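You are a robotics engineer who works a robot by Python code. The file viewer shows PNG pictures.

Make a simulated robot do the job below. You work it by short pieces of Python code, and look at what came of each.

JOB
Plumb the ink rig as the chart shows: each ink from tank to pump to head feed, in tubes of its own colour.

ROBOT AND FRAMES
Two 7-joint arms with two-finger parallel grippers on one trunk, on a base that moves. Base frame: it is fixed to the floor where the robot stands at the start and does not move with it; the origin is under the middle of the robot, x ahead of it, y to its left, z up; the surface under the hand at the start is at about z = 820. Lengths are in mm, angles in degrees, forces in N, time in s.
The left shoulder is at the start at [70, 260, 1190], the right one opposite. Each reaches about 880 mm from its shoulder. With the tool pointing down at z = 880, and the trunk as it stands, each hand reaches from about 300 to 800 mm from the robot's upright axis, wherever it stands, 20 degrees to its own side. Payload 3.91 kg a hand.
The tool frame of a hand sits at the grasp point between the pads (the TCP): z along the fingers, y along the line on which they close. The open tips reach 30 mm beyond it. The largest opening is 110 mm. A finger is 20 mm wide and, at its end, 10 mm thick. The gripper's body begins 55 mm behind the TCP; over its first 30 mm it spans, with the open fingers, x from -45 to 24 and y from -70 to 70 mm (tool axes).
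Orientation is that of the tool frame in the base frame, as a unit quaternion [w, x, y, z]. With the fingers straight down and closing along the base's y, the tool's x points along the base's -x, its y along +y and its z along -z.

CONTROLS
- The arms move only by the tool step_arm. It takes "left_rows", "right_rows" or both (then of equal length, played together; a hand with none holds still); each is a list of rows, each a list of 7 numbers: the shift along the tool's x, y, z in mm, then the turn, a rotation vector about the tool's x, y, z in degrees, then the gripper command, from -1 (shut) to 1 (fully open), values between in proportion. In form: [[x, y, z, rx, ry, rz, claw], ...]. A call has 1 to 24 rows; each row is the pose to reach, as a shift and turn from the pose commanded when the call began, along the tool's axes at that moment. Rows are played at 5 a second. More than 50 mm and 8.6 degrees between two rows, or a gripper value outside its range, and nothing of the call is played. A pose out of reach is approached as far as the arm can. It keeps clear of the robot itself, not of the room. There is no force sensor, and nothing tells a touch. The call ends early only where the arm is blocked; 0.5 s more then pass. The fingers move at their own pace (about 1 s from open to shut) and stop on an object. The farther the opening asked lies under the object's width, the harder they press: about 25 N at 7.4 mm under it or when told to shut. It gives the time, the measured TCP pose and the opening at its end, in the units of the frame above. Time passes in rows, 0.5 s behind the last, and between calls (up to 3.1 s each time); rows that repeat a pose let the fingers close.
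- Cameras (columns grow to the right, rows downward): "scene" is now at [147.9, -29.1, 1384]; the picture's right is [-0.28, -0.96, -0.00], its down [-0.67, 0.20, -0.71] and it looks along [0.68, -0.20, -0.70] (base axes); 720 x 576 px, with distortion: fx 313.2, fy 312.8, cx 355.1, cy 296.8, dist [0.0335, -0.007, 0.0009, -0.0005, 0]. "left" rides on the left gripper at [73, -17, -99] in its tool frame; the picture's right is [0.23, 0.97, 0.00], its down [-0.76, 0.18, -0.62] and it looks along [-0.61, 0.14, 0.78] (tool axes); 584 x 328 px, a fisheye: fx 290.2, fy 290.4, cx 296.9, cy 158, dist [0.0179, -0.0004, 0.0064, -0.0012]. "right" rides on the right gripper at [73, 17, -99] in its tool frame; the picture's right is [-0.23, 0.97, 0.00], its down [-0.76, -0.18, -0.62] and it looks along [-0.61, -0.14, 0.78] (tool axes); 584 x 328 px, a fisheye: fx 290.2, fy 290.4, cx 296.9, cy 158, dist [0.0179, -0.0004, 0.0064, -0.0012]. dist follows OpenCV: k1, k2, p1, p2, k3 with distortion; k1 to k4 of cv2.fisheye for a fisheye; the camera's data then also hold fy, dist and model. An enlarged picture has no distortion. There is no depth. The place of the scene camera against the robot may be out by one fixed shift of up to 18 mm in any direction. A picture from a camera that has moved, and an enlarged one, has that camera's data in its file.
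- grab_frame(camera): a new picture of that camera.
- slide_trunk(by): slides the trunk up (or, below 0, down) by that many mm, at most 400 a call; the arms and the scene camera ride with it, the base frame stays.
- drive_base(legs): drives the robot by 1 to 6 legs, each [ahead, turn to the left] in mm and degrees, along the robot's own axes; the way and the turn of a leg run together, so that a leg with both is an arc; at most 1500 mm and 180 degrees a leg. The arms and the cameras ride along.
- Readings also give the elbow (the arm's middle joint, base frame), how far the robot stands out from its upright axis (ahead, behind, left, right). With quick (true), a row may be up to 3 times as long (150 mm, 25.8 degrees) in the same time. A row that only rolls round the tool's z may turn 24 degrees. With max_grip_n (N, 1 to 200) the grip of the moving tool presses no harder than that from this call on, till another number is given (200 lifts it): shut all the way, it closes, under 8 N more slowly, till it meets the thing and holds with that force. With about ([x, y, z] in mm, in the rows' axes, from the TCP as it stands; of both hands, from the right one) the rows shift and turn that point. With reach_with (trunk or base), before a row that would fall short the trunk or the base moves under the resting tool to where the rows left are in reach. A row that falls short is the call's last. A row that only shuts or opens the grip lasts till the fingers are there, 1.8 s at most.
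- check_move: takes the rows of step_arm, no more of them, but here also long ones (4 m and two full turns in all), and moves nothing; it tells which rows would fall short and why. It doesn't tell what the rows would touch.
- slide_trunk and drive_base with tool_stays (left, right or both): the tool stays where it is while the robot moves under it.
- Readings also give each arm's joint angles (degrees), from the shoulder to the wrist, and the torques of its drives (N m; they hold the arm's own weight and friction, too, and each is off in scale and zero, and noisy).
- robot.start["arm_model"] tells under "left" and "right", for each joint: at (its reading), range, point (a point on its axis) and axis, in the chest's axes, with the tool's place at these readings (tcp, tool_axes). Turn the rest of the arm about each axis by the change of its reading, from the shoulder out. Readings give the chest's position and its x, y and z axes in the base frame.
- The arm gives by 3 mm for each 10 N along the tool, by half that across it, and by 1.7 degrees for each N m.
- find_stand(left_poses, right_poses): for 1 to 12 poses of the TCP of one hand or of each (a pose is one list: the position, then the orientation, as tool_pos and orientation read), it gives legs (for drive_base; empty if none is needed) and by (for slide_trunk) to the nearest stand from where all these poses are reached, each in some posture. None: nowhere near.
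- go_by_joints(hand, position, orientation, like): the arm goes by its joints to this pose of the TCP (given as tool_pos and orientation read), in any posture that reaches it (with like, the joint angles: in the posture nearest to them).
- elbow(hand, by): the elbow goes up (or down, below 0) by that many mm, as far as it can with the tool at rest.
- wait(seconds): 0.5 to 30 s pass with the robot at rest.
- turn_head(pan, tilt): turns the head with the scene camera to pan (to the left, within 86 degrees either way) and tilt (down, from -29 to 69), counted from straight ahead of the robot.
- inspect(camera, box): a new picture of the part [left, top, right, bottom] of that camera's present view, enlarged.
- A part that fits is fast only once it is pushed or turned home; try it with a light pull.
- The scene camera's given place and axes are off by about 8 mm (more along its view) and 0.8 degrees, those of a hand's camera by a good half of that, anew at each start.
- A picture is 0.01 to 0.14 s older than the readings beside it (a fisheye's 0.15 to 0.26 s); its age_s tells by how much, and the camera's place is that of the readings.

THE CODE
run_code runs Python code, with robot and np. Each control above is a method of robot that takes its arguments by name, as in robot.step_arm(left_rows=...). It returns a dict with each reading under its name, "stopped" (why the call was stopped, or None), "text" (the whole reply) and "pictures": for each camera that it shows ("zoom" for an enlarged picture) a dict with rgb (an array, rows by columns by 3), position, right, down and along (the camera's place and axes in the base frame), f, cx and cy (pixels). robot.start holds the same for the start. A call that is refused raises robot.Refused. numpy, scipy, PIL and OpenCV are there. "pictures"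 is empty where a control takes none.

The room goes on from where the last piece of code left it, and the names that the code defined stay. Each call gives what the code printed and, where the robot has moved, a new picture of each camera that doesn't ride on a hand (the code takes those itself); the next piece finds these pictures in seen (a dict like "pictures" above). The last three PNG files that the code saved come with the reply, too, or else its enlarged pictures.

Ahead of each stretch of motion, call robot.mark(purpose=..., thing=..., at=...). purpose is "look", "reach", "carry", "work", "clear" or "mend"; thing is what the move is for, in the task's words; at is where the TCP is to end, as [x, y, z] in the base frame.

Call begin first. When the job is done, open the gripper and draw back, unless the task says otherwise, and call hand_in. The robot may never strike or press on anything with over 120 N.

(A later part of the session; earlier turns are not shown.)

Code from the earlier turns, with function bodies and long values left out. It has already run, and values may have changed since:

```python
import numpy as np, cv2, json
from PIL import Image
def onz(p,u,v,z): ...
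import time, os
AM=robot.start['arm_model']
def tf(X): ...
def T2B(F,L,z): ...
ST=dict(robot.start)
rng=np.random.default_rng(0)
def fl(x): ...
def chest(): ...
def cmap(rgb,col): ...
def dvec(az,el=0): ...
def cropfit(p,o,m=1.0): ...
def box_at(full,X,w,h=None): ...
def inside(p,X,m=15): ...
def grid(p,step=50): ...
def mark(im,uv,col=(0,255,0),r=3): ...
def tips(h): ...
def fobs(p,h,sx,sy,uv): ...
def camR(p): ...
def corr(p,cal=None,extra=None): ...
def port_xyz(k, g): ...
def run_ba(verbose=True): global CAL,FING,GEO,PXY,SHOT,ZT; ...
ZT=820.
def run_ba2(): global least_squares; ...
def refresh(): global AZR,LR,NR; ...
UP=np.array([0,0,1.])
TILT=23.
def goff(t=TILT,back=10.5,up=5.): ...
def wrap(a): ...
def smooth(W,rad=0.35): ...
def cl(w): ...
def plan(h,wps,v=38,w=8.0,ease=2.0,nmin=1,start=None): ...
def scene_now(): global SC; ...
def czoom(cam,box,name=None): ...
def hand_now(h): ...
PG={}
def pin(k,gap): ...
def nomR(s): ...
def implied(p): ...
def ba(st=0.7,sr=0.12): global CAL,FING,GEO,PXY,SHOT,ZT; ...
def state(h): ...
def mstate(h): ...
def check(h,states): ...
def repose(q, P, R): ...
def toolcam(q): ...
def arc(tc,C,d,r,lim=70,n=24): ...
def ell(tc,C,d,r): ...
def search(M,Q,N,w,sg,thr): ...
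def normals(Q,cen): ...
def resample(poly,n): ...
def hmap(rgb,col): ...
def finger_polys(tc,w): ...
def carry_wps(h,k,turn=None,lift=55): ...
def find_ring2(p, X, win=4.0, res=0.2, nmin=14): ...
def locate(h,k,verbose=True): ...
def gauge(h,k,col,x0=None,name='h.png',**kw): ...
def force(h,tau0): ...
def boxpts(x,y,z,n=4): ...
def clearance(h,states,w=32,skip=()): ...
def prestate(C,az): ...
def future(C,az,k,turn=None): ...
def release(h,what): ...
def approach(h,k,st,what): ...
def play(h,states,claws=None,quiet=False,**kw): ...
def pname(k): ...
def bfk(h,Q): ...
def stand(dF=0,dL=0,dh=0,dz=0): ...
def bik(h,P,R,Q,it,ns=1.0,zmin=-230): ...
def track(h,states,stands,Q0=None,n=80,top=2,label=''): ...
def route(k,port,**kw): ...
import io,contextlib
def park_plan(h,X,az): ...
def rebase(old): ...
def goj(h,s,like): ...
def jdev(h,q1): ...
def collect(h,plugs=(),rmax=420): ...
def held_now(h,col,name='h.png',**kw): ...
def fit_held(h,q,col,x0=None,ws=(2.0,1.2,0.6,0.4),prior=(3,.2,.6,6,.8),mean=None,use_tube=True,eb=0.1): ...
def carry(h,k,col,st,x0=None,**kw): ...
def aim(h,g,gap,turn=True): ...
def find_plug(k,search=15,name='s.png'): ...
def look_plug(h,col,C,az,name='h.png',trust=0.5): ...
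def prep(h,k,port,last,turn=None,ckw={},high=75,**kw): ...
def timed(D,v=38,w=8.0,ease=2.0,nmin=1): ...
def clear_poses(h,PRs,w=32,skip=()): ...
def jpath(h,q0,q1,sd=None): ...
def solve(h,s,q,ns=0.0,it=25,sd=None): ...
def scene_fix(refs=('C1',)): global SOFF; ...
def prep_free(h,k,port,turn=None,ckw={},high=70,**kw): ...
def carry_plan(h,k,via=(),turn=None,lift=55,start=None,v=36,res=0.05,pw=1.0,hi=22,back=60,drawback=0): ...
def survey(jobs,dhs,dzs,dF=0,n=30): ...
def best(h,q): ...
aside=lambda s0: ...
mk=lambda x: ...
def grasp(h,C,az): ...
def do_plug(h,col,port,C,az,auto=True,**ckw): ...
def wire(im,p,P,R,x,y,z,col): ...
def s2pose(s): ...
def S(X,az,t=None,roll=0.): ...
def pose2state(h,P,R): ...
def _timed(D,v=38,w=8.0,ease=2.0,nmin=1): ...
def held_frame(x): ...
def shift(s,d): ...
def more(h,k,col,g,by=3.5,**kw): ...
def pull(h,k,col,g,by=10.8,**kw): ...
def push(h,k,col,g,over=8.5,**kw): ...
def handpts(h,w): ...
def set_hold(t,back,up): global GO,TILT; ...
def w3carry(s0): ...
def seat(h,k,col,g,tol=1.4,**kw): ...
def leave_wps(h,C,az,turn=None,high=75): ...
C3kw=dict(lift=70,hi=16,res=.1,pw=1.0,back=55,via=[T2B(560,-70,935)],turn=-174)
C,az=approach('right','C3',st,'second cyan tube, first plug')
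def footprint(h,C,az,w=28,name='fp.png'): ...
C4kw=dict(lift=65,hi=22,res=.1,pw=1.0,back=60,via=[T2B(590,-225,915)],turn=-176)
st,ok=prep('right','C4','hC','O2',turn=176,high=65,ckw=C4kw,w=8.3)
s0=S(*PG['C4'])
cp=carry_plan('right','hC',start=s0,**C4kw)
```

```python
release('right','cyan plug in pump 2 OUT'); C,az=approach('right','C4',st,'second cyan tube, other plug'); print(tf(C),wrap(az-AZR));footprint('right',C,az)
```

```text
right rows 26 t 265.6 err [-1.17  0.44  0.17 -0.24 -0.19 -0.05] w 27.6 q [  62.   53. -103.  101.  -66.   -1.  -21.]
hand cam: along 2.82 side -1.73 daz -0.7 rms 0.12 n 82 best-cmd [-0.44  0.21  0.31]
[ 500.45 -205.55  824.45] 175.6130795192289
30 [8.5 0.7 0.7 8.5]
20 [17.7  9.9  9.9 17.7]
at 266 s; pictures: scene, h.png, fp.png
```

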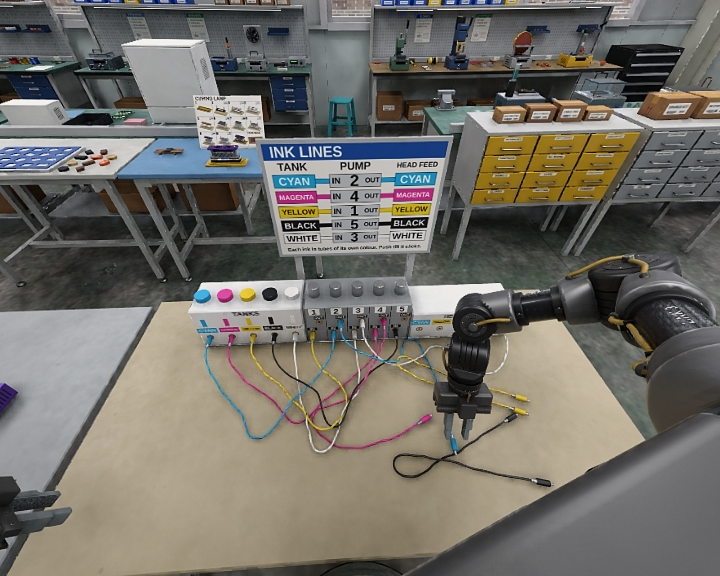

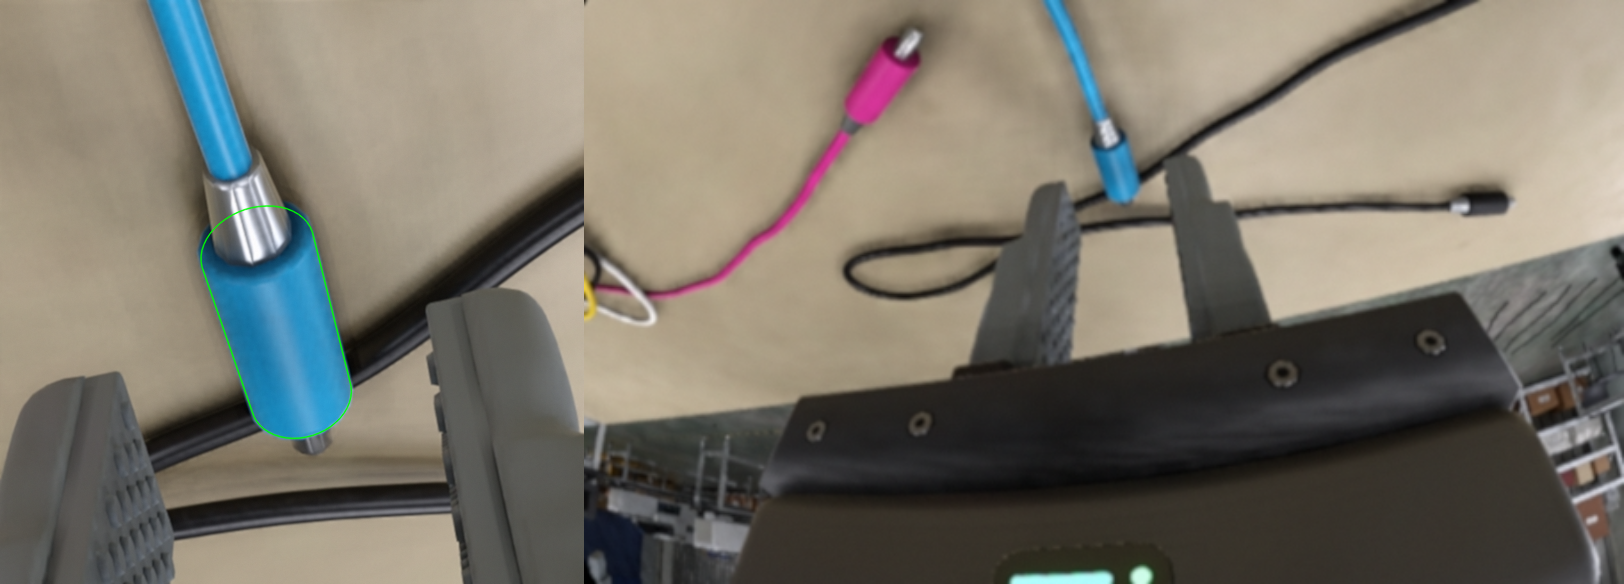

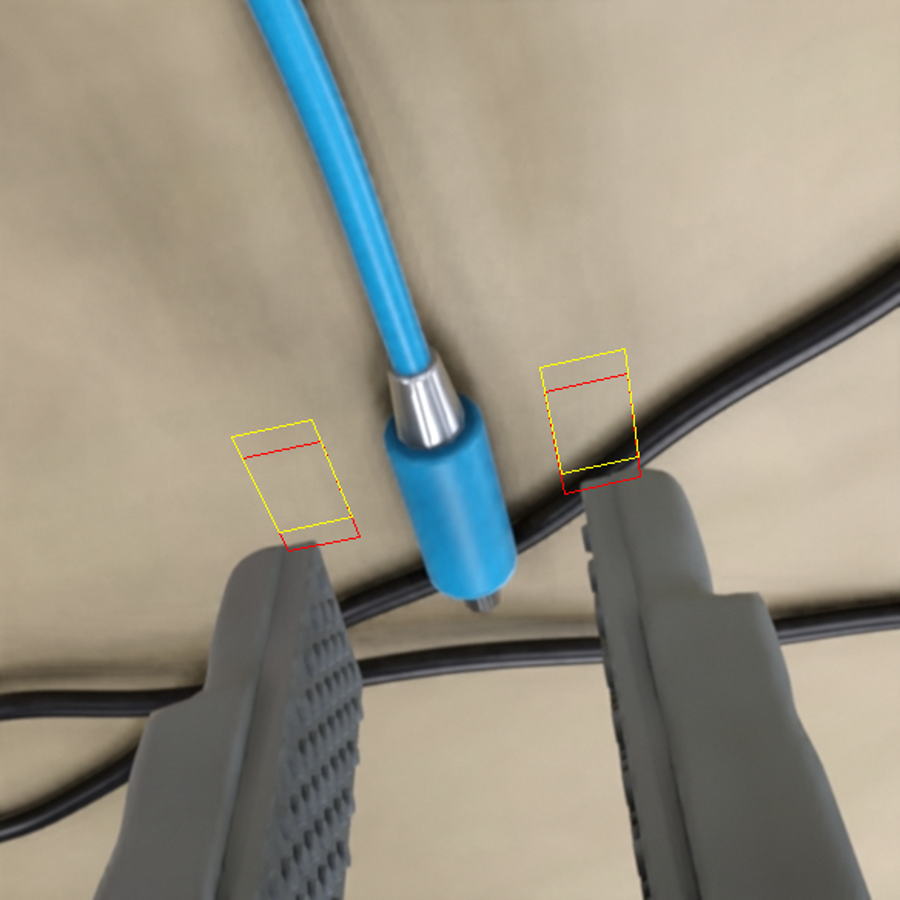

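```python
g=do_plug('right','C','hC',C,az,v=34,**C4kw)
```

```text
right rows 6 t 267.4 err [-0.57  1.03  0.49 -0.08 -0.18 -0.09] w 10.6 q [  59.   51. -103.   98.  -64.   -3.  -22.]
held [ 1.42 -0.08  0.64  3.48  0.6 ] (71, 40, 20) rms 0.049
27 {'fing-rig': (21.1, 26), 'fing-table': (8.9, 0), 'fing-plug': (46.3, 26), 'body-rig': (23.7, 26), 'body-table': (80.3, 0), 'body-plug': (56.8, 26)}
right rows 27 t 273.8 err [-0.27  1.07  0.9   0.02  0.25 -0.2 ] w 10.6 q [ 56.  49. -81.  83. -50. -36. 130.]
rings [('I4', 58), ('O4', 34), ('I5', 86), ('hC', 44), ('hY', 144), ('hK', 144), ('hM', 144)] res 0.3 seen-cmd [-0.2  -0.72  0.15] [-0.2  -0.   -0.05]
held [ 0.78 -0.19  0.64  2.77  0.07] (51, 35, 18) rms 0.049 | shoulder [-15.41  -0.59   1.96] tip [-6.42 -0.59  2.41] yaw 0.0 pitch 2.8
right rows 8 t 275.5 err [-8.03 -0.42 -0.    0.03 -0.68 -0.26] w 10.6 q [ 56.  46. -81.  77. -51. -33. 126.]
rings [('I4', 58), ('O4', 62), ('I5', 82), ('hY', 144), ('hK', 144), ('hM', 144)] res 0.9 seen-cmd [-7.65 -0.94  0.44] [-0.04  0.83  0.23]
held [ 0.64 -0.15  0.63  3.92 -0.08] (49, 36, 20) rms 0.036 | shoulder [ 0.54 -0.16 -0.3 ] tip [ 9.52 -0.13  0.2 ] yaw 0.2 pitch 3.2
force [12.14  0.12  0.99]
right rows 3 t 276.3 err [ 2.88 -0.32 -0.17  0.05  0.34  0.04] w 10.6 q [ 56.  48. -80.  79. -49. -35. 127.]
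rings [('I4', 58), ('O4', 60), ('I5', 84), ('hY', 144), ('hK', 144), ('hM', 144)] res 0.7 seen-cmd [ 2.82 -0.81  0.09] [-0.37 -0.12  0.06]
held [ 0.65 -0.17  0.63  3.28 -0.07] (58, 36, 20) rms 0.033 | shoulder [ 0.61 -0.12 -0.32] tip [ 9.6  -0.11  0.23] yaw 0.0 pitch 3.5
force [-4.53 -0.71  1.13]
HOLDS hC
at 276 s; pictures: scene, a.png, b.png, h.png
```

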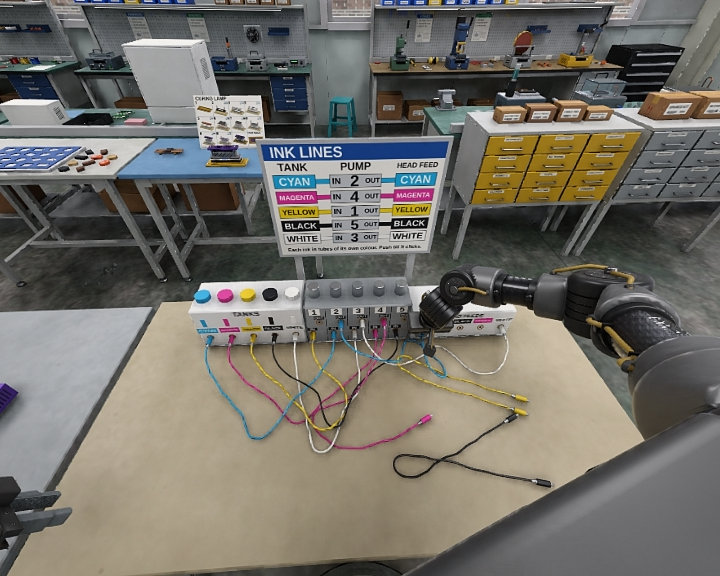

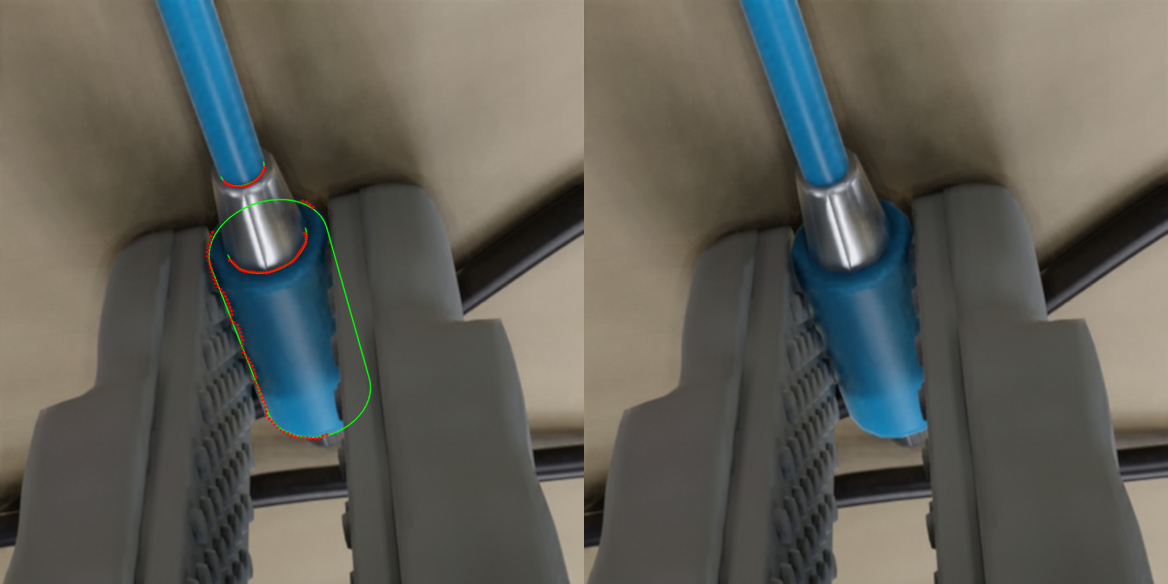

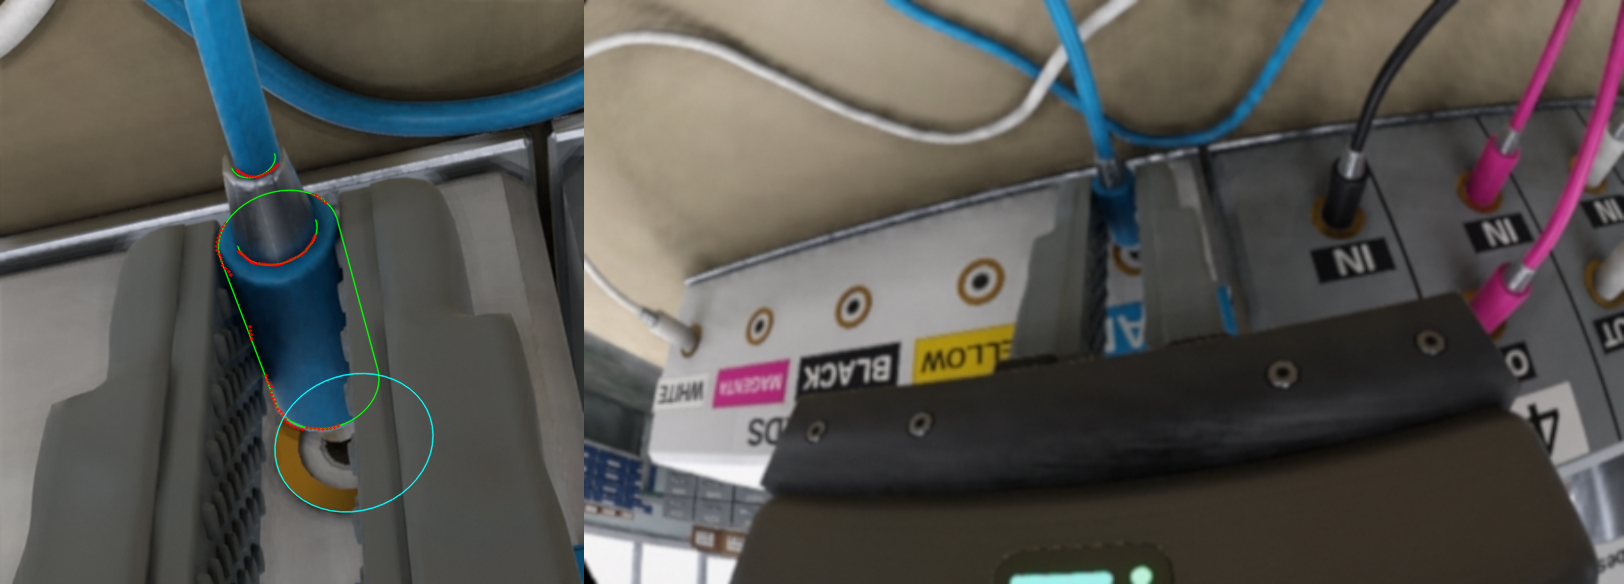

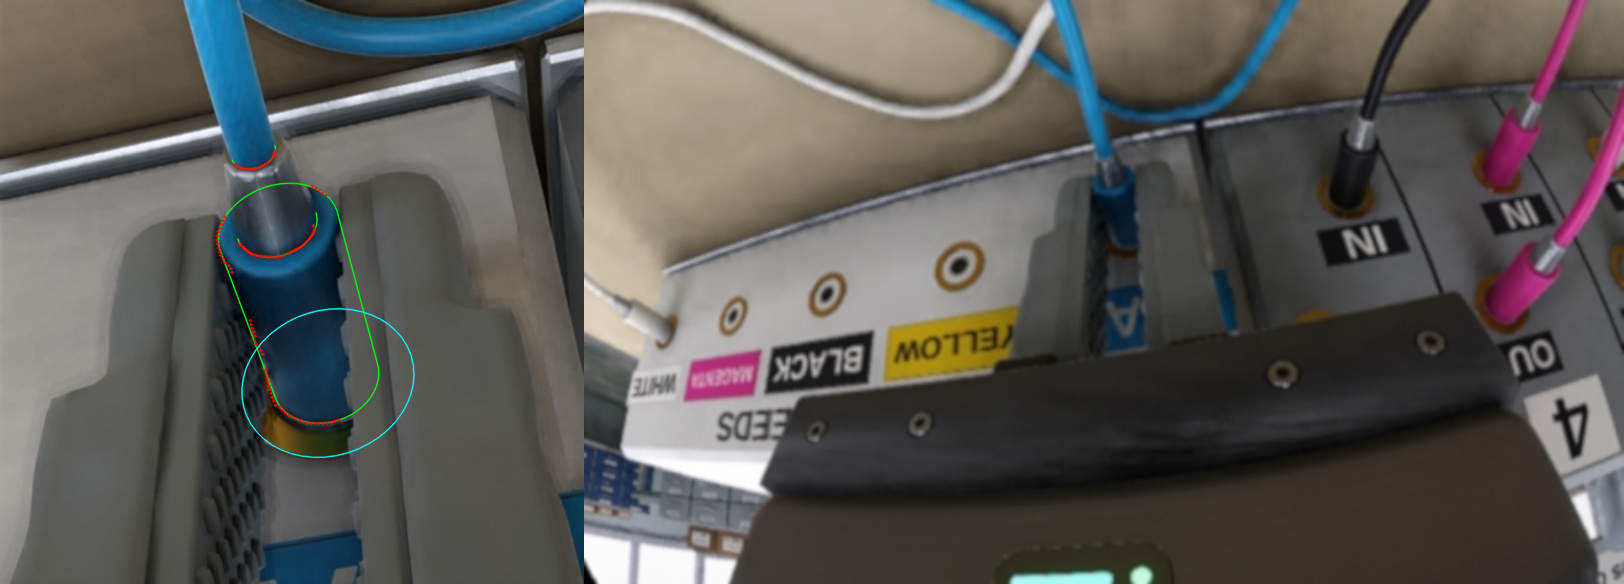

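```python
for h in ('left','right'): print(h,[j['range'] for j in AM[h]['joints']] if 'joints' in AM[h] else AM[h].keys())
Sn=scene_now();czoom('scene',[350,300,570,490],'z.png')
```

```text
left dict_keys(['at', 'range', 'point', 'axis', 'slides', 'tcp', 'tool_axes'])
right dict_keys(['at', 'range', 'point', 'axis', 'slides', 'tcp', 'tool_axes'])
at 276 s; pictures: z.png
```

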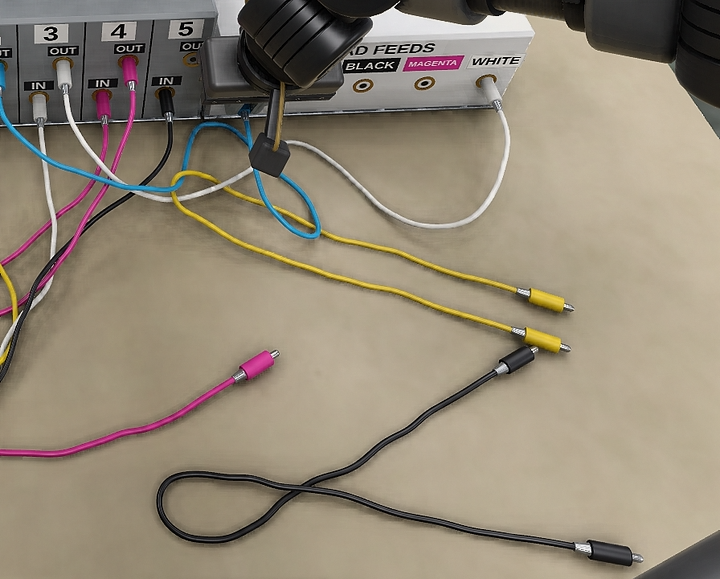

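```python
print(AM['left']['range'],AM['right']['range'])
for k in ('Y3','Y4','Y3','Y4','K4'):
    find_plug(k)
t0=time.time()
survey([('left','Y3','O1'),('left','Y4','O1'),('left','Y3','hY'),('left','Y4','hY'),('left','M4','hM'),('left','K4','hK'),('left','K3','O5'),('left','K4','O5'),('left','K3','hK')],[-30,-45,-60,-75],[0],n=30)
print(time.time()-t0)
```

```text
[[-66.0, 170.0], [-23.0, 147.0], [-147.0, 147.0], [2.0, 144.0], [-84.0, 84.0], [-115.0, 115.0], [-172.0, 172.0]] [[-66.0, 170.0], [-23.0, 147.0], [-147.0, 147.0], [2.0, 144.0], [-84.0, 84.0], [-115.0, 115.0], [-172.0, 172.0]]
Y3 scene [ 572.64 -390.81  824.77] az -115.1 moved 9.5 rms 0.09 n 80
Y4 scene [ 606.48 -409.07  824.77] az -114.6 moved 8.7 rms 0.01 n 80
Y3 scene [ 572.55 -390.69  824.77] az -115.3 moved 0.2 rms 0.08 n 80
Y4 scene [ 606.44 -409.04  824.77] az -114.5 moved 0.0 rms 0.02 n 79
K4 scene [ 559.6  -368.78  824.77] az -66.3 moved 0.2 rms 0.17 n 66
('left', 'Y3', 'O1')
  dz0                                                                  17(J7 r11 q3= -63 q7= 150)   13(J7 r11 q3= -49 q7= 156)
('left', 'Y4', 'O1')
  dz0                                                                   4(J3 r1  q3= -95 q7= 157)   13(J7 r11 q3= -36 q7= 156)
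('left', 'Y3', 'hY')
  dz0                                                                  20(J2 r1  q3= -73 q7= 136)   14(J2 r3  q3=  -8 q7=  61)
('left', 'Y4', 'hY')
  dz0                                                                  10(J2 r1  q3= -23 q7=  50)   20(J2 r4  q3=  -8 q7=  63)
('left', 'M4', 'hM')
  dz0                                                                                                13(J4 r9  q3= -56 q7= 120)
('left', 'K4', 'hK')
  dz0                                                                  12(J4 r8  q3= -27 q7=  60)   27(J5 r2  q3= -18 q7=  89)
('left', 'K3', 'O5')
  dz0                                     5(J2 r1  q3= -72 q7= 135)    5(J2 r0  q3= -16 q7=  39)    8(J2 r3  q3=   8 q7=  46)
('left', 'K4', 'O5')
  dz0                                     6(J2 r1  q3= -33 q7=  92)   16(J6 r6  q3=  -7 q7=  80)   15(J6 r6  q3=   5 q7=  40)
('left', 'K3', 'hK')
  dz0                                                                  12(J2 r0  q3= -29 q7=  65)   14(J5 r7  q3= -64 q7= 145)
9.824919939041138
at 276 s; pictures: s.png
```

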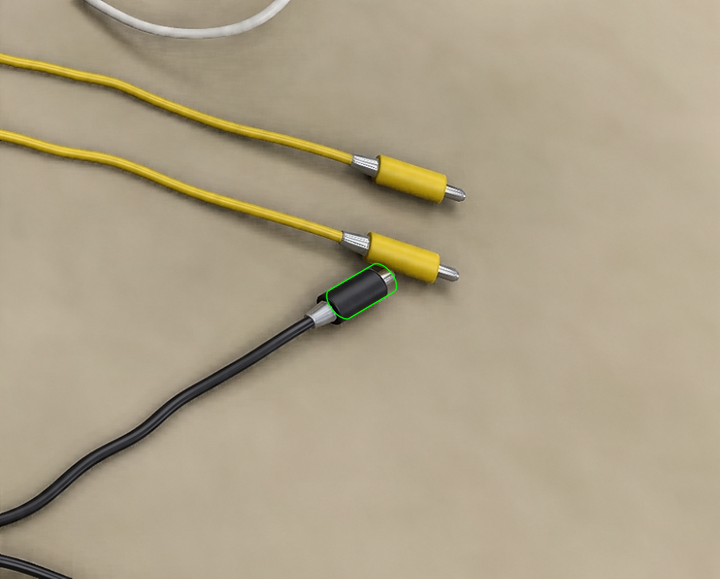

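```python
PG['K4']=(T2B(557.5,-364.5,ZT+6),AZR-66)
print({k:v for k,v in ST.items() if k not in('pictures','text')})
print(ST['text'])
c_,C_=chest();print(c_,tf(c_),C_)
Sn=scene_now()
for uv in [(30,572),(200,565),(420,558),(648,437),(575,340),(160,303),(70,455)]: print(uv,np.round(tf(onz(Sn,*uv,ZT))))
```

```text
{'stopped': None, 'time_s': 276.3, 'left_tool_pos': [523.8, 323.3, 1027.1], 'left_orientation': [0.173, 0.479, 0.855, -0.097], 'left_width': 28.0, 'left_joint angles': [72.2, 72.0, -91.6, 123.8, -54.2, -10.9, 78.0], 'left_joint torques': [12.43, 4.99, 6.8, 2.38, 0.62, 0.15, -0.09], 'left_elbow': [325.1, 587.8, 1326.7], 'right_tool_pos': [673.4, -447.8, 887.9], 'right_orientation': [0.199, 0.176, 0.963, -0.036], 'right_width': 10.6, 'right_joint angles': [55.7, 47.5, -80.5, 79.4, -49.4, -34.6, 126.8], 'right_joint torques': [18.82, 7.81, 6.69, 2.42, -0.23, 0.21, 0.04], 'right_elbow': [390.0, -543.2, 1218.8], 'trunk travel left (down, up)': [-884.0, 56.0], 'robot x, y, heading': [103.6, -15.5, -1.4], 'stands out': [607.0, 284.0, 680.0, 592.0], 'chest position': [102.1, -17.8, 1373.7], 'chest axes': [[0.9997, -0.0239, -0.0008], [0.0239, 0.9997, 0.0002], [0.0008, -0.0002, 1.0]], 'head pan, tilt': [-21.9, 44.1], 'arm_model': {'left': {'at': [149.12, -3.75, -90.97, 100.13, -67.29, 56.28, -154.36], 'range': [[-66.0, 170.0], [-23.0, 147.0], [-147.0, 147.0], [2.0, 144.0], [-84.0, 84.0], [-115.0, 115.0], [-172.0, 172.0]], 'point': [[69.9, 188.0, 0.0], [69.9, 260.4, 0.0], [128.0, 253.0, 97.2], [263.1, 204.8, 322.1], [253.3, -27.9, 298.2], [311.5, -55.7, 255.1], [311.5, -55.7, 200.1]], 'axis': [[0.0, -1.0, 0.0002], [-0.8583, 0.0001, 0.5132], [-0.5121, 0.0652, -0.8565], [0.8587, 0.0168, -0.5122], [-0.5007, 0.2397, -0.8317], [0.4319, 0.9019, -0.0001], [0.0001, 0.0001, 1.0]],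 'slides': [False, False, False, False, False, False, False], 'tcp': [311.5, -55.8, 65.1], 'tool_axes': [[-1.0, -0.0009, 0.0001], [-0.0009, 1.0, -0.0001], [-0.0001, -0.0001, -1.0]]}, 'right': {'at': [-5.74, 138.93, 21.06, 113.94, -74.83, 47.97, 132.92], 'range': [[-66.0, 170.0], [-23.0, 147.0], [-147.0, 147.0], [2.0, 144.0], [-84.0, 84.0], [-115.0, 115.0], [-172.0, 172.0]], 'point': [[69.9, -187.5, 0.1], [69.9, -259.9, 0.1], [78.4, -334.4, 85.3], [127.9, -500.0, 288.4], [336.9, -395.9, 270.9], [376.1, -438.1, 219.0], [376.1, -438.1, 164.0]], 'axis': [[0.0, -1.0, 0.0002], [-0.995, 0.0, 0.0999], [0.0754, -0.6568, 0.7503], [-0.2963, 0.7037, 0.6457], [0.4552, -0.4903, 0.7432], [0.7328, 0.6804, 0.0001], [0.0004, -0.0004, -1.0]], 'slides': [False, False, False, False, False, False, False], 'tcp': [376.2, -438.2, 29.0], 'tool_axes': [[-1.0, 0.0008, -0.0004], [0.0008, 1.0, -0.0004], [0.0004, -0.0004, -1.0]]}}, "left joints allow a turn about the tool's z of": [250.0, -90.0], "right joints allow a turn about the tool's z of": [260.0, -330.0]}
time_s: 0.0
left_tool_pos: [311.2, -56.0, 1254.6]
left_orientation: [0.0, 0.0, 1.0, 0.0]
left_width: 110.1
left_joint angles: [149.1, -3.7, -91.0, 100.1, -67.3, 56.3, -154.4]
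left_joint torques: [11.16, 8.57, 3.53, -5.38, -0.11, 0.03, -0.07]
left_elbow: [262.8, 206.7, 1511.8]
right_tool_pos: [377.0, -439.4, 1218.2]
right_orientation: [0.0, 0.0, 1.0, 0.0]
right_width: 109.5
right_joint angles: [-5.7, 138.9, 21.1, 113.9, -74.8, 48.0, 132.9]
right_joint torques: [11.18, 12.46, 5.33, -5.34, 0.13, 0.1, 0.02]
right_elbow: [125.7, -499.3, 1479.1]
trunk travel left (down, up): [-700.0, 240.0]
robot x, y, heading: [-2.0, 0.8, -0.1]
stands out: [430.0, 284.0, 323.0, 583.0]
chest position: [0.1, -0.2, 1189.8]
chest axes: [[1.0, 0.0, -0.0001], [0.0, 1.0, 0.0002], [0.0001, -0.0002, 1.0]]
head pan, tilt: [-16.4, 44.6]
[ 102.1  -17.8 1373.7] [ 101.91   18.83 1373.7 ] [[ 1.    0.02  0.  ]
 [-0.02  1.   -0.  ]
 [-0.    0.    1.  ]]
(30, 572) [337. 606. 819.]
(200, 565) [326. 309. 819.]
(420, 558) [311. -90. 819.]
(648, 437) [ 501. -663.  819.]
(575, 340) [ 784. -656.  819.]
(160, 303) [1012.  643.  819.]
(70, 455) [535. 653. 819.]
at 276 s; pictures: none, as the robot has not moved
```

```python
H=hand_now('left');Image.fromarray(cv2.resize(H['rgb'],None,fx=2,fy=2)).save('l.png');print(H['position'],H['along'])
import glob;print(sorted(glob.glob('*.png'),key=os.path.getmtime)[-40:])
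```

```text
[ 452.03  398.23 1087.92] [ 0.58 -0.66 -0.48]
['left0.png', 'right0.png', 'z1.png', 'z2.png', 'z3.png', 'r.png', 'c.png', 'fp.png', 'a.png', 'b.png', 'h.png', 'z.png', 's.png', 'l.png']
at 276 s; pictures: l.png
```

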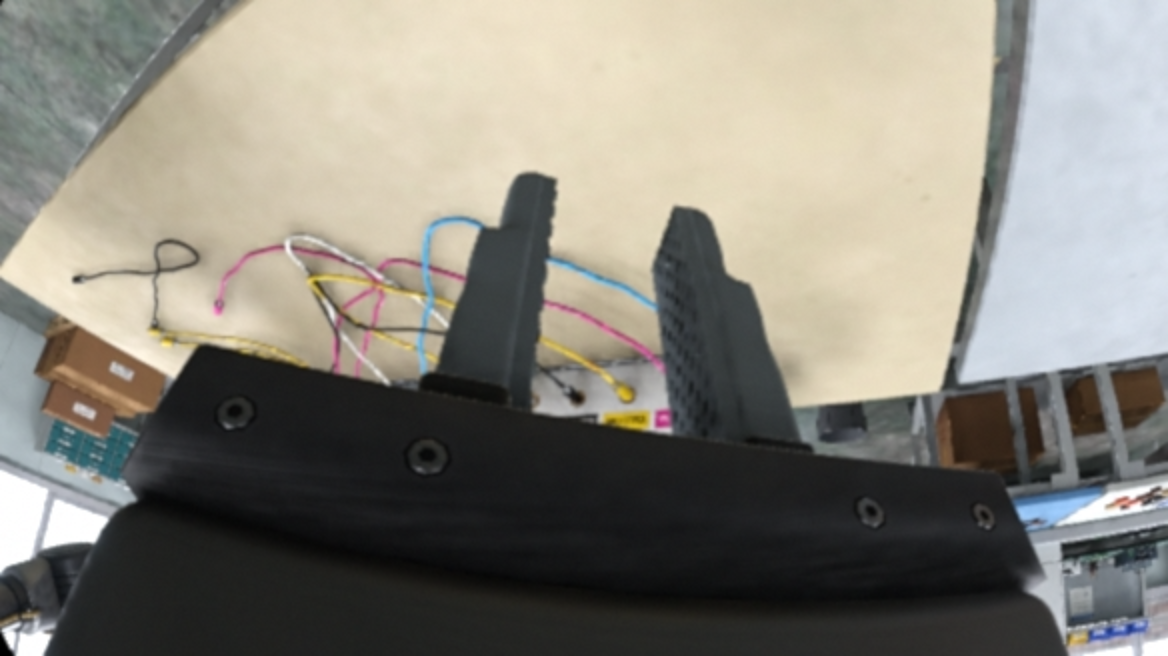

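```python
czoom('scene',[280,476,440,576],'z.png')
def fullseq(order,h='left',step=2):
    out=[];lab=[];prev=None
    for k,port in order:
        C,az=PG[k];az=AZR+wrap(az-AZR)
        s0=S(C,az)
        if prev is not None:
            p0=prev
            wps=[S(p0[:3]+28*UP-14*NR,p0[3]),S(p0[:3]+45*UP-85*NR,p0[3]+0.12*(az-p0[3])),S(C+70*UP-20*dvec(az)-12*NR,az),prestate(C,az)]
            st=list(plan(h,wps,start=p0));out+=st[::step]+[st[-1]];lab+=[k+'-go']*(len(st[::step])+1)
        else: out.append(prestate(C,az));lab.append('pre')
        cp=list(carry_plan(h,port,start=s0,res=.15,pw=1.2,lift=50));out+=[s0]+cp[1::step]+[S(pin(port,-8),AZR)];lab+=[k+'-carry']*(len(cp[1::step])+2);prev=S(pin(port,0),AZR)
    return out,lab
order=[('K4','hK'),('K3','O5'),('M4','hM'),('Y4','hY'),('Y3','O1')]
sq,lab=fullseq(order);print(len(sq))
for dz in (0,-60,50):
  for dh in (-65,-72,-80,-88):
    with contextlib.redirect_stdout(io.StringIO()): o=track('left',sq,stand(dh=dh,dz=dz),n=24,top=2)
    print(dz,dh,[(round(x[0]),'J%d'%x[4][0],lab[x[4][1]],np.round(x[1]).tolist(),round(x[3])) for x in o])
```

```text
92
0 -65 [(-50, 'J4', 'M4-carry', [33.0, 8.0, -39.0, 75.0, -52.0, -65.0, 70.0], 178)]
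0 -72 [(0, 'J2', 'Y3-carry', [14.0, -9.0, -13.0, 87.0, 27.0, -78.0, -27.0], 178), (-1, 'J2', 'Y3-carry', [17.0, 3.0, -15.0, 87.0, -30.0, -78.0, 33.0], 176)]
0 -80 [(-5, 'J2', 'M4-carry', [17.0, 13.0, -12.0, 91.0, -58.0, -75.0, 66.0], 176), (-6, 'J2', 'M4-carry', [8.0, -2.0, -6.0, 96.0, 7.0, -81.0, -7.0], 175)]
0 -88 [(-6, 'J2', 'M4-carry', [7.0, -7.0, 1.0, 100.0, 49.0, -81.0, -49.0], 175), (-7, 'J2', 'M4-carry', [7.0, 7.0, 7.0, 100.0, -52.0, -80.0, 49.0], 175)]
-60 -65 [(1, 'J6', 'M4-go', [20.0, -7.0, -18.0, 90.0, -13.0, -87.0, 11.0], 117), (0, 'J6', 'M4-go', [20.0, -9.0, -25.0, 89.0, 28.0, -87.0, -23.0], 118)]
-60 -72 [(0, 'J6', 'M4-go', [19.0, -5.0, -2.0, 93.0, -53.0, -90.0, 42.0], 118), (-1, 'J6', 'M4-go', [18.0, -3.0, -23.0, 95.0, 39.0, -90.0, -28.0], 119)]
-60 -80 [(-1, 'J6', 'M4-go', [13.0, -6.0, 10.0, 102.0, -49.0, -93.0, 32.0], 118), (-2, 'J6', 'M4-go', [11.0, -2.0, -3.0, 104.0, -7.0, -92.0, 5.0], 121)]
-60 -88 [(-2, 'J6', 'M4-go', [10.0, -9.0, 24.0, 110.0, -48.0, -95.0, 24.0], 116), (-2, 'J6', 'M4-go', [5.0, 1.0, 2.0, 111.0, 5.0, -94.0, -5.0], 119)]
50 -65 [(-50, 'J3', 'K4-carry', [82.0, -12.0, -167.0, 71.0, -10.0, -12.0, -192.0], 241)]
50 -72 [(-50, 'J7', 'pre', [83.0, -4.0, -164.0, 79.0, -11.0, -19.0, -192.0], 417)]
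50 -80 [(-2, 'J5', 'K3-carry', [18.0, 19.0, -28.0, 85.0, -40.0, -64.0, 63.0], 226), (-7, 'J2', 'M4-go', [8.0, -5.0, -3.0, 87.0, 11.0, -72.0, -14.0], 225)]
50 -88 [(-10, 'J7', 'M4-go', [38.0, 41.0, -71.0, 92.0, -42.0, -49.0, 110.0], 330), (-14, 'J2', 'M4-go', [3.0, -3.0, 6.0, 94.0, 7.0, -73.0, -11.0], 226)]
at 276 s; pictures: z.png
```

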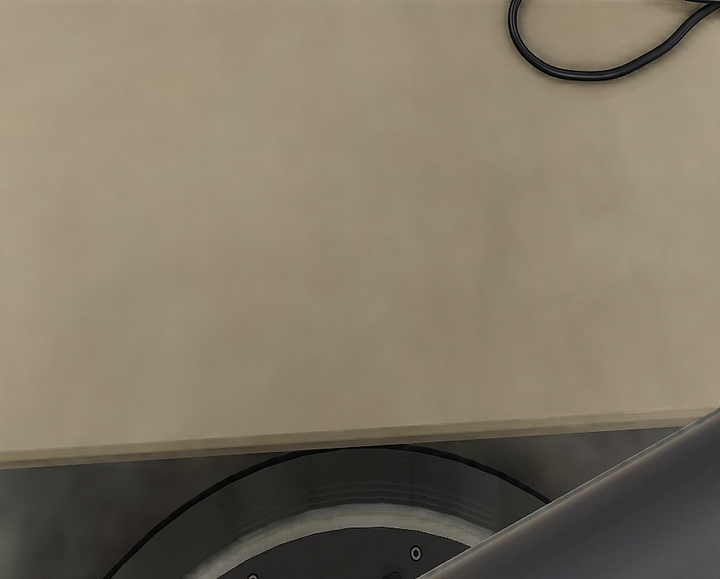

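```python
def qrange(h,s,sd,n=70,mm=6):
    rg=np.array(AM[h]['range'],float);c_,C_=sd;P,R=s2pose(s)
    Q=np.c_[rng.uniform(0,100,n),rng.uniform(0,90,n),np.linspace(-130,40,n),rng.uniform(50,120,n),rng.uniform(-70,70,n),rng.uniform(-70,20,n),rng.uniform(-30,160,n)]
    Q,err,pts=bik(h,C_.T@(P-c_),C_.T@R,Q,22,ns=0)
    m=np.minimum(Q-rg[:,0],rg[:,1]-Q).min(1);ez=pts[:,3,2]+c_[2]-ZT
    ok=(err<2)&(m>mm)&(ez>120)
    if not ok.any(): return '     --      '
    j=np.argmax(np.where(ok,m,-99))
    return '%4.0f..%4.0f m%2.0f'%(ez[ok].min(),ez[ok].max(),m[j])
keys=[(k,S(*PG[k])) for k in ('K4','K3','M4','Y3','Y4')]+[(p,S(pin(p,-5),AZR)) for p in ('hM','hK','hY','O5','O1')]
print(' '*18,'  '.join('%-14s'%k for k,_ in keys))
for dL,dh,dz in [(0,-65,0),(0,-72,0),(0,-80,0),(0,-72,-60),(0,-80,-60),(-100,-65,0),(-100,-72,0),(-200,-55,0),(-200,-65,0),(-270,-55,0),(-270,-60,-60)]:
    sd=stand(dL=dL,dh=dh,dz=dz);print('%5d %4d %4d  '%(dL,dh,dz),'  '.join('%-14s'%qrange('left',s,sd) for k,s in keys))
```

```text
K4              K3              M4              Y3              Y4              hM              hK              hY              O5              O1            
    0  -65    0    211.. 439 m36   205.. 432 m31   175.. 449 m37   261.. 441 m31   290.. 418 m24       --          311.. 410 m31   265.. 427 m40   228.. 412 m23   188.. 538 m22
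    0  -72    0    198.. 423 m42   194.. 454 m39   177.. 424 m33   251.. 445 m43   280.. 437 m39   337.. 402 m28   276.. 418 m41   244.. 406 m36   216.. 242 m21   183.. 529 m23
    0  -80    0    189.. 426 m41   186.. 444 m45   178.. 435 m29   222.. 459 m46   238.. 456 m45   286.. 413 m43   250.. 464 m37   228.. 493 m33   204.. 239 m19   181.. 585 m22
    0  -72  -60    140.. 437 m32   141.. 462 m38   122.. 394 m23   185.. 451 m41   202.. 439 m41   263.. 383 m35   220.. 389 m31   192.. 355 m24   161.. 205 m11   130.. 504 m13
    0  -80  -60    129.. 412 m32   131.. 428 m36   237.. 401 m18   170.. 417 m42   183.. 430 m41   228.. 391 m32   198.. 467 m24   175.. 287 m19   148.. 519 m 9   127.. 562 m14
 -100  -65    0    182.. 444 m40   183.. 427 m43   191.. 434 m28   220.. 462 m44   234.. 453 m44   277.. 429 m38   246.. 413 m38   225.. 415 m34   204.. 417 m21   188.. 529 m35
 -100  -72    0    178.. 462 m43   179.. 437 m41   205.. 429 m25   215.. 461 m46   232.. 461 m46   253.. 408 m39   230.. 398 m33   214.. 454 m31   195.. 230 m20   187.. 603 m28
 -200  -55    0    178.. 458 m44   204.. 435 m39   205.. 439 m28   263.. 467 m43   231.. 465 m43   257.. 425 m37   233.. 427 m37   217.. 439 m35   202.. 485 m23   201.. 528 m44
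 -200  -65    0    175.. 439 m38   198.. 423 m32   222.. 435 m24   249.. 452 m46   273.. 449 m46   231.. 415 m35   215.. 410 m33   203.. 413 m32   190.. 477 m22   200.. 583 m38
 -270  -55    0    176.. 437 m37   208.. 419 m30   241.. 449 m27   259.. 452 m44   265.. 471 m44   230.. 416 m38   215.. 438 m35   203.. 456 m34   195.. 536 m24   213.. 532 m49
 -270  -60  -60    120.. 397 m24   121.. 388 m16   220.. 427 m14   248.. 434 m38   257.. 443 m40   168.. 358 m21   153.. 367 m20   142.. 398 m20   137.. 473 m14   159.. 592 m45
at 276 s; pictures: none, as the robot has not moved
```

```python
def qlist(h,s,sd,n=160):
    rg=np.array(AM[h]['range'],float);c_,C_=sd;P,R=s2pose(s)
    Q=np.c_[rng.uniform(0,100,n),rng.uniform(0,90,n),np.linspace(-130,40,n),rng.uniform(50,120,n),rng.uniform(-70,70,n),rng.uniform(-70,20,n),rng.uniform(-30,160,n)]
    Q,err,pts=bik(h,C_.T@(P-c_),C_.T@R,Q,22,ns=0)
    mm=np.minimum(Q-rg[:,0],rg[:,1]-Q);m=mm.min(1);ez=pts[:,3,2]+c_[2]-ZT;ok=(err<2)
    out=[]
    for lo in range(-110,30,14):
        k=ok&(Q[:,2]>=lo)&(Q[:,2]<lo+14)
        if k.any(): j=np.argmax(np.where(k,m,-99));out.append('%3.0f/J%d'%(m[j],mm[j].argmin()+1))
        else: out.append('   -  ')
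    return ' '.join(out)
print(' '*22,' '.join('%6d'%(lo+7) for lo in range(-110,30,14)))
for dh in (-68,-72):
    sd=stand(dh=dh)
    for nm_,s in [('O5',S(pin('O5',-5),AZR)),('O5 r+15',S(pin('O5',-5),AZR,TILT,15)),('O5 r-15',S(pin('O5',-5),AZR,TILT,-15)),('hM',S(pin('hM',-8),AZR)),('hM r-12',S(pin('hM',-8),AZR,TILT,-12)),('hK',S(pin('hK',-8),AZR)),('hY',S(pin('hY',-8),AZR)),('O1',S(pin('O1',-8),AZR)),('M4',S(*PG['M4'])),('K3',S(*PG['K3'])),('K4',S(*PG['K4'])),('Y4',S(*PG['Y4']))]:
        print('%5d %-16s'%(dh,nm_),qlist('left',s,sd))
```

```text
-103    -89    -75    -61    -47    -33    -19     -5      9     23
  -68 O5                -7/J7   1/J7   5/J7   6/J5   1/J5  -4/J5  21/J6  21/J6  21/J6   0/J5
  -68 O5 r+15           -2/J7  -0/J5  -4/J5  -9/J5  10/J6  13/J6  13/J6  13/J6   9/J6  -6/J5
  -68 O5 r-15            1/J7   7/J7  12/J7  17/J7  21/J5  20/J5  16/J5  12/J5  26/J2  33/J6
  -68 hM                  -      -      -      -      -      -      -      -      -      -  
  -68 hM r-12             -    11/J4  17/J4  23/J4  29/J4  32/J2  30/J2  24/J2  18/J2  14/J2
  -68 hK                19/J4  20/J4  24/J4  28/J4  35/J4  36/J2  33/J2  22/J2  17/J2  14/J2
  -68 hY                 8/J7  15/J7  22/J5  23/J5  28/J5  40/J5  41/J6  26/J2  19/J2  13/J2
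  -68 O1                14/J7  15/J7  17/J7  19/J7  21/J7  22/J5  20/J5  11/J5  12/J5  21/J6
  -68 M4                35/J4  35/J4  35/J4  35/J4  33/J5  29/J5  25/J5  22/J5  26/J5  -6/J2
  -68 K3                34/J2  35/J2  33/J5  30/J5  27/J5  26/J2  20/J2  -0/J2    -      -  
  -68 K4                39/J5  39/J5  36/J5  35/J5  36/J2  33/J2  26/J2   8/J2  -1/J2 -11/J2
  -68 Y4                31/J2  31/J2  30/J4  26/J4  24/J4  25/J4  26/J2  24/J2  18/J2   9/J2
  -72 O5                -6/J7  -3/J7   2/J7   4/J7   1/J5  -4/J5  19/J6  21/J6  21/J6  20/J6
  -72 O5 r+15           -6/J7  -4/J5  -5/J5  -7/J5   8/J6  11/J6  12/J6  12/J6  10/J6   0/J5
  -72 O5 r-15            1/J7   5/J7   9/J7  12/J7  18/J7  21/J5  17/J5  11/J5   8/J5  29/J2
  -72 hM                  -      -      -      -    13/J4  25/J4  26/J4  19/J4    -      -  
  -72 hM r-12            9/J7  22/J7  33/J4  35/J4  38/J4  39/J2  37/J2  30/J2  21/J2  16/J2
  -72 hK                12/J7  21/J7  25/J5  29/J5  35/J5  41/J2  40/J2  27/J2  19/J2  15/J2
  -72 hY                 4/J7  12/J7  19/J5  20/J5  22/J5  29/J5  37/J6  33/J2  22/J2  17/J2
  -72 O1                14/J7  15/J7  16/J7  17/J7  18/J7  20/J7  22/J7  24/J7  10/J5  14/J5
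  -72 M4                32/J4  32/J4  32/J4  33/J4  33/J4  33/J5  28/J5  22/J5  24/J5  21/J2
  -72 K3                39/J2  39/J2  34/J5  29/J5  26/J5  26/J5  25/J2  14/J2 -10/J2    -  
  -72 K4                41/J5  38/J5  36/J5  33/J5  35/J5  37/J2  31/J2  15/J2  -1/J2  -9/J2
  -72 Y4                39/J2  39/J2  34/J5  29/J5  26/J5  25/J5  27/J5  28/J5  24/J2  11/J2
at 276 s; pictures: none, as the robot has not moved
```

```python
pk=park_plan('right',np.array([490,-400,1000.]),AZR+35);print(len(pk),clearance('right',pk,skip=['hC']),check('right',pk))
```

```text
10 {'fing-rig': (12.6, 0), 'fing-table': (47.0, 0), 'fing-plug': (38.0, 0), 'body-rig': (15.7, 0), 'body-table': (118.4, 0), 'body-plug': (58.2, 0)} every row is in reach
at 276 s; pictures: scene
```

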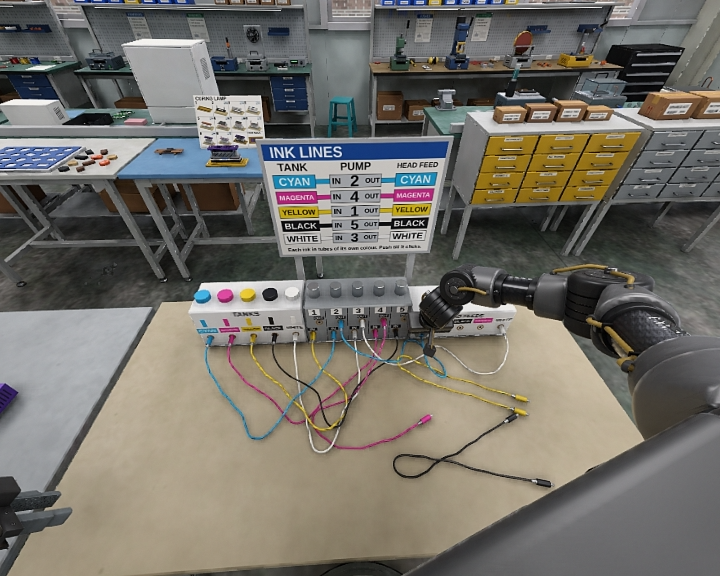

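```python
release('right','cyan plug in the cyan head feed')
robot.mark(purpose='clear',thing='cyan plug in the cyan head feed',at=fl(s2pose(pk[-1])[0]))
play('right',pk);print(ST['right_elbow'],ST['stands out'])
Sn=scene_now();czoom('scene',[290,290,530,490],'z.png')
```

```text
right rows 10 t 279.6 err [-0.53  0.1   0.93  0.04  0.24 -0.12] w 27.7 q [ 58.  75. -78. 136. -62. -34. 124.]
[270.6, -637.6, 1312.8] [461.0, 284.0, 681.0, 688.0]
at 280 s; pictures: scene, z.png
```

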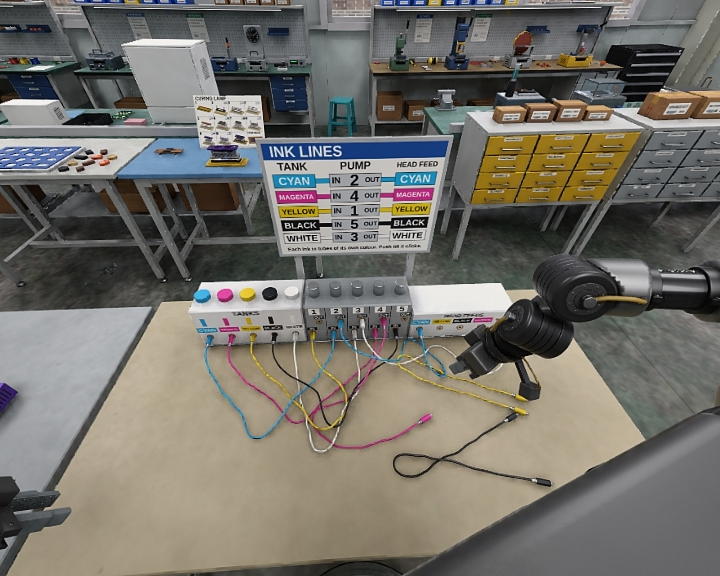

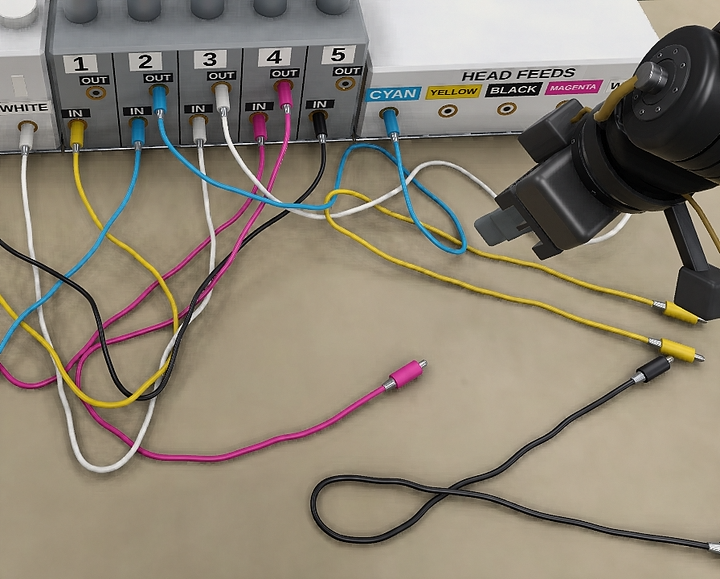

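```python
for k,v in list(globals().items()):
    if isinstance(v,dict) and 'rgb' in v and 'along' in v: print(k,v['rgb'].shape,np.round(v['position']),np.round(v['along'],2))
H=hand_now('right');Image.fromarray(cv2.resize(H['rgb'],None,fx=2,fy=2)).save('l.png');print(H['position'],H['along'])
Image.open('r.png').save('r2.png');Image.open('c.png').save('c2.png')
```

```text
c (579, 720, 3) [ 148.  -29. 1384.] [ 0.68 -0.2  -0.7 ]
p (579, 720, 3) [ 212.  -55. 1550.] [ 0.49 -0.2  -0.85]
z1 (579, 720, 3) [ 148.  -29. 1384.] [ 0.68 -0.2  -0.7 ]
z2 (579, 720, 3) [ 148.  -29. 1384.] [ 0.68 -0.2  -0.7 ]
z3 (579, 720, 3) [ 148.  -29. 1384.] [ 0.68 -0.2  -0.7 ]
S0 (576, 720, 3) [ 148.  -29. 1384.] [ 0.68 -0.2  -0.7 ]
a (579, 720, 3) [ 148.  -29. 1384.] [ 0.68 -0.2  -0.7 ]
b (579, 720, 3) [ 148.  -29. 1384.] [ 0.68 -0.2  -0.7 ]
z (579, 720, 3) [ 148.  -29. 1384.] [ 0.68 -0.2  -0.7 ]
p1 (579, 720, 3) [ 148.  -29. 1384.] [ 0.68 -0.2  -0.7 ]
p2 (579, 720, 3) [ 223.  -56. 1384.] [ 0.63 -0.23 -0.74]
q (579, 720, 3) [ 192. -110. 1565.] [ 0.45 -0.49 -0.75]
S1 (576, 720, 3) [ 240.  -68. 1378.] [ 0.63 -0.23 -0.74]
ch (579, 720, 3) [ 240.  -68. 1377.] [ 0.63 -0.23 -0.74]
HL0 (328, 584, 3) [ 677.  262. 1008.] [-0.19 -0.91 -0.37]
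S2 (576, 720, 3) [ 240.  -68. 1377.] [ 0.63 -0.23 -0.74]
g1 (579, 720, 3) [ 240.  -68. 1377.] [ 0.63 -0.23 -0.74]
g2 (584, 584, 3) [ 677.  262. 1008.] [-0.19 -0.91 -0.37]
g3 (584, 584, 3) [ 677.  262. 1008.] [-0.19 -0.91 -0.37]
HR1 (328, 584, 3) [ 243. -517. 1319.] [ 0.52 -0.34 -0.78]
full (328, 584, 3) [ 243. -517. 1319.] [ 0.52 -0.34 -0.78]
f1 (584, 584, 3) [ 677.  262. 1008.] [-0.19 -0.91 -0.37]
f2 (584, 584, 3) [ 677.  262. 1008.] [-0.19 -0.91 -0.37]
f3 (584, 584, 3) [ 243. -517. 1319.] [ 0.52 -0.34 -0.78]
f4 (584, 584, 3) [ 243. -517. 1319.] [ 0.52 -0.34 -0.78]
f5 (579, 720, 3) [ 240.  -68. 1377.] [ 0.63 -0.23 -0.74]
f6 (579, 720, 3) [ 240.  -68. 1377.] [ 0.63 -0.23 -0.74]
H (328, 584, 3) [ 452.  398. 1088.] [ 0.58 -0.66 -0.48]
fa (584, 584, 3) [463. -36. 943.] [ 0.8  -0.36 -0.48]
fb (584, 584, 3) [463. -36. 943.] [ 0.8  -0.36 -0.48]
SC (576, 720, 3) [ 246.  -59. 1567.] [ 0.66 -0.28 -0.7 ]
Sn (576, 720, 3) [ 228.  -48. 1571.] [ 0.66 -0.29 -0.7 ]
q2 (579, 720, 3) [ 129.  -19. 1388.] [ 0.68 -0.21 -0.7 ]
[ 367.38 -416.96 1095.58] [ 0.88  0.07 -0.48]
at 280 s; pictures: l.png, r2.png, c2.png
```

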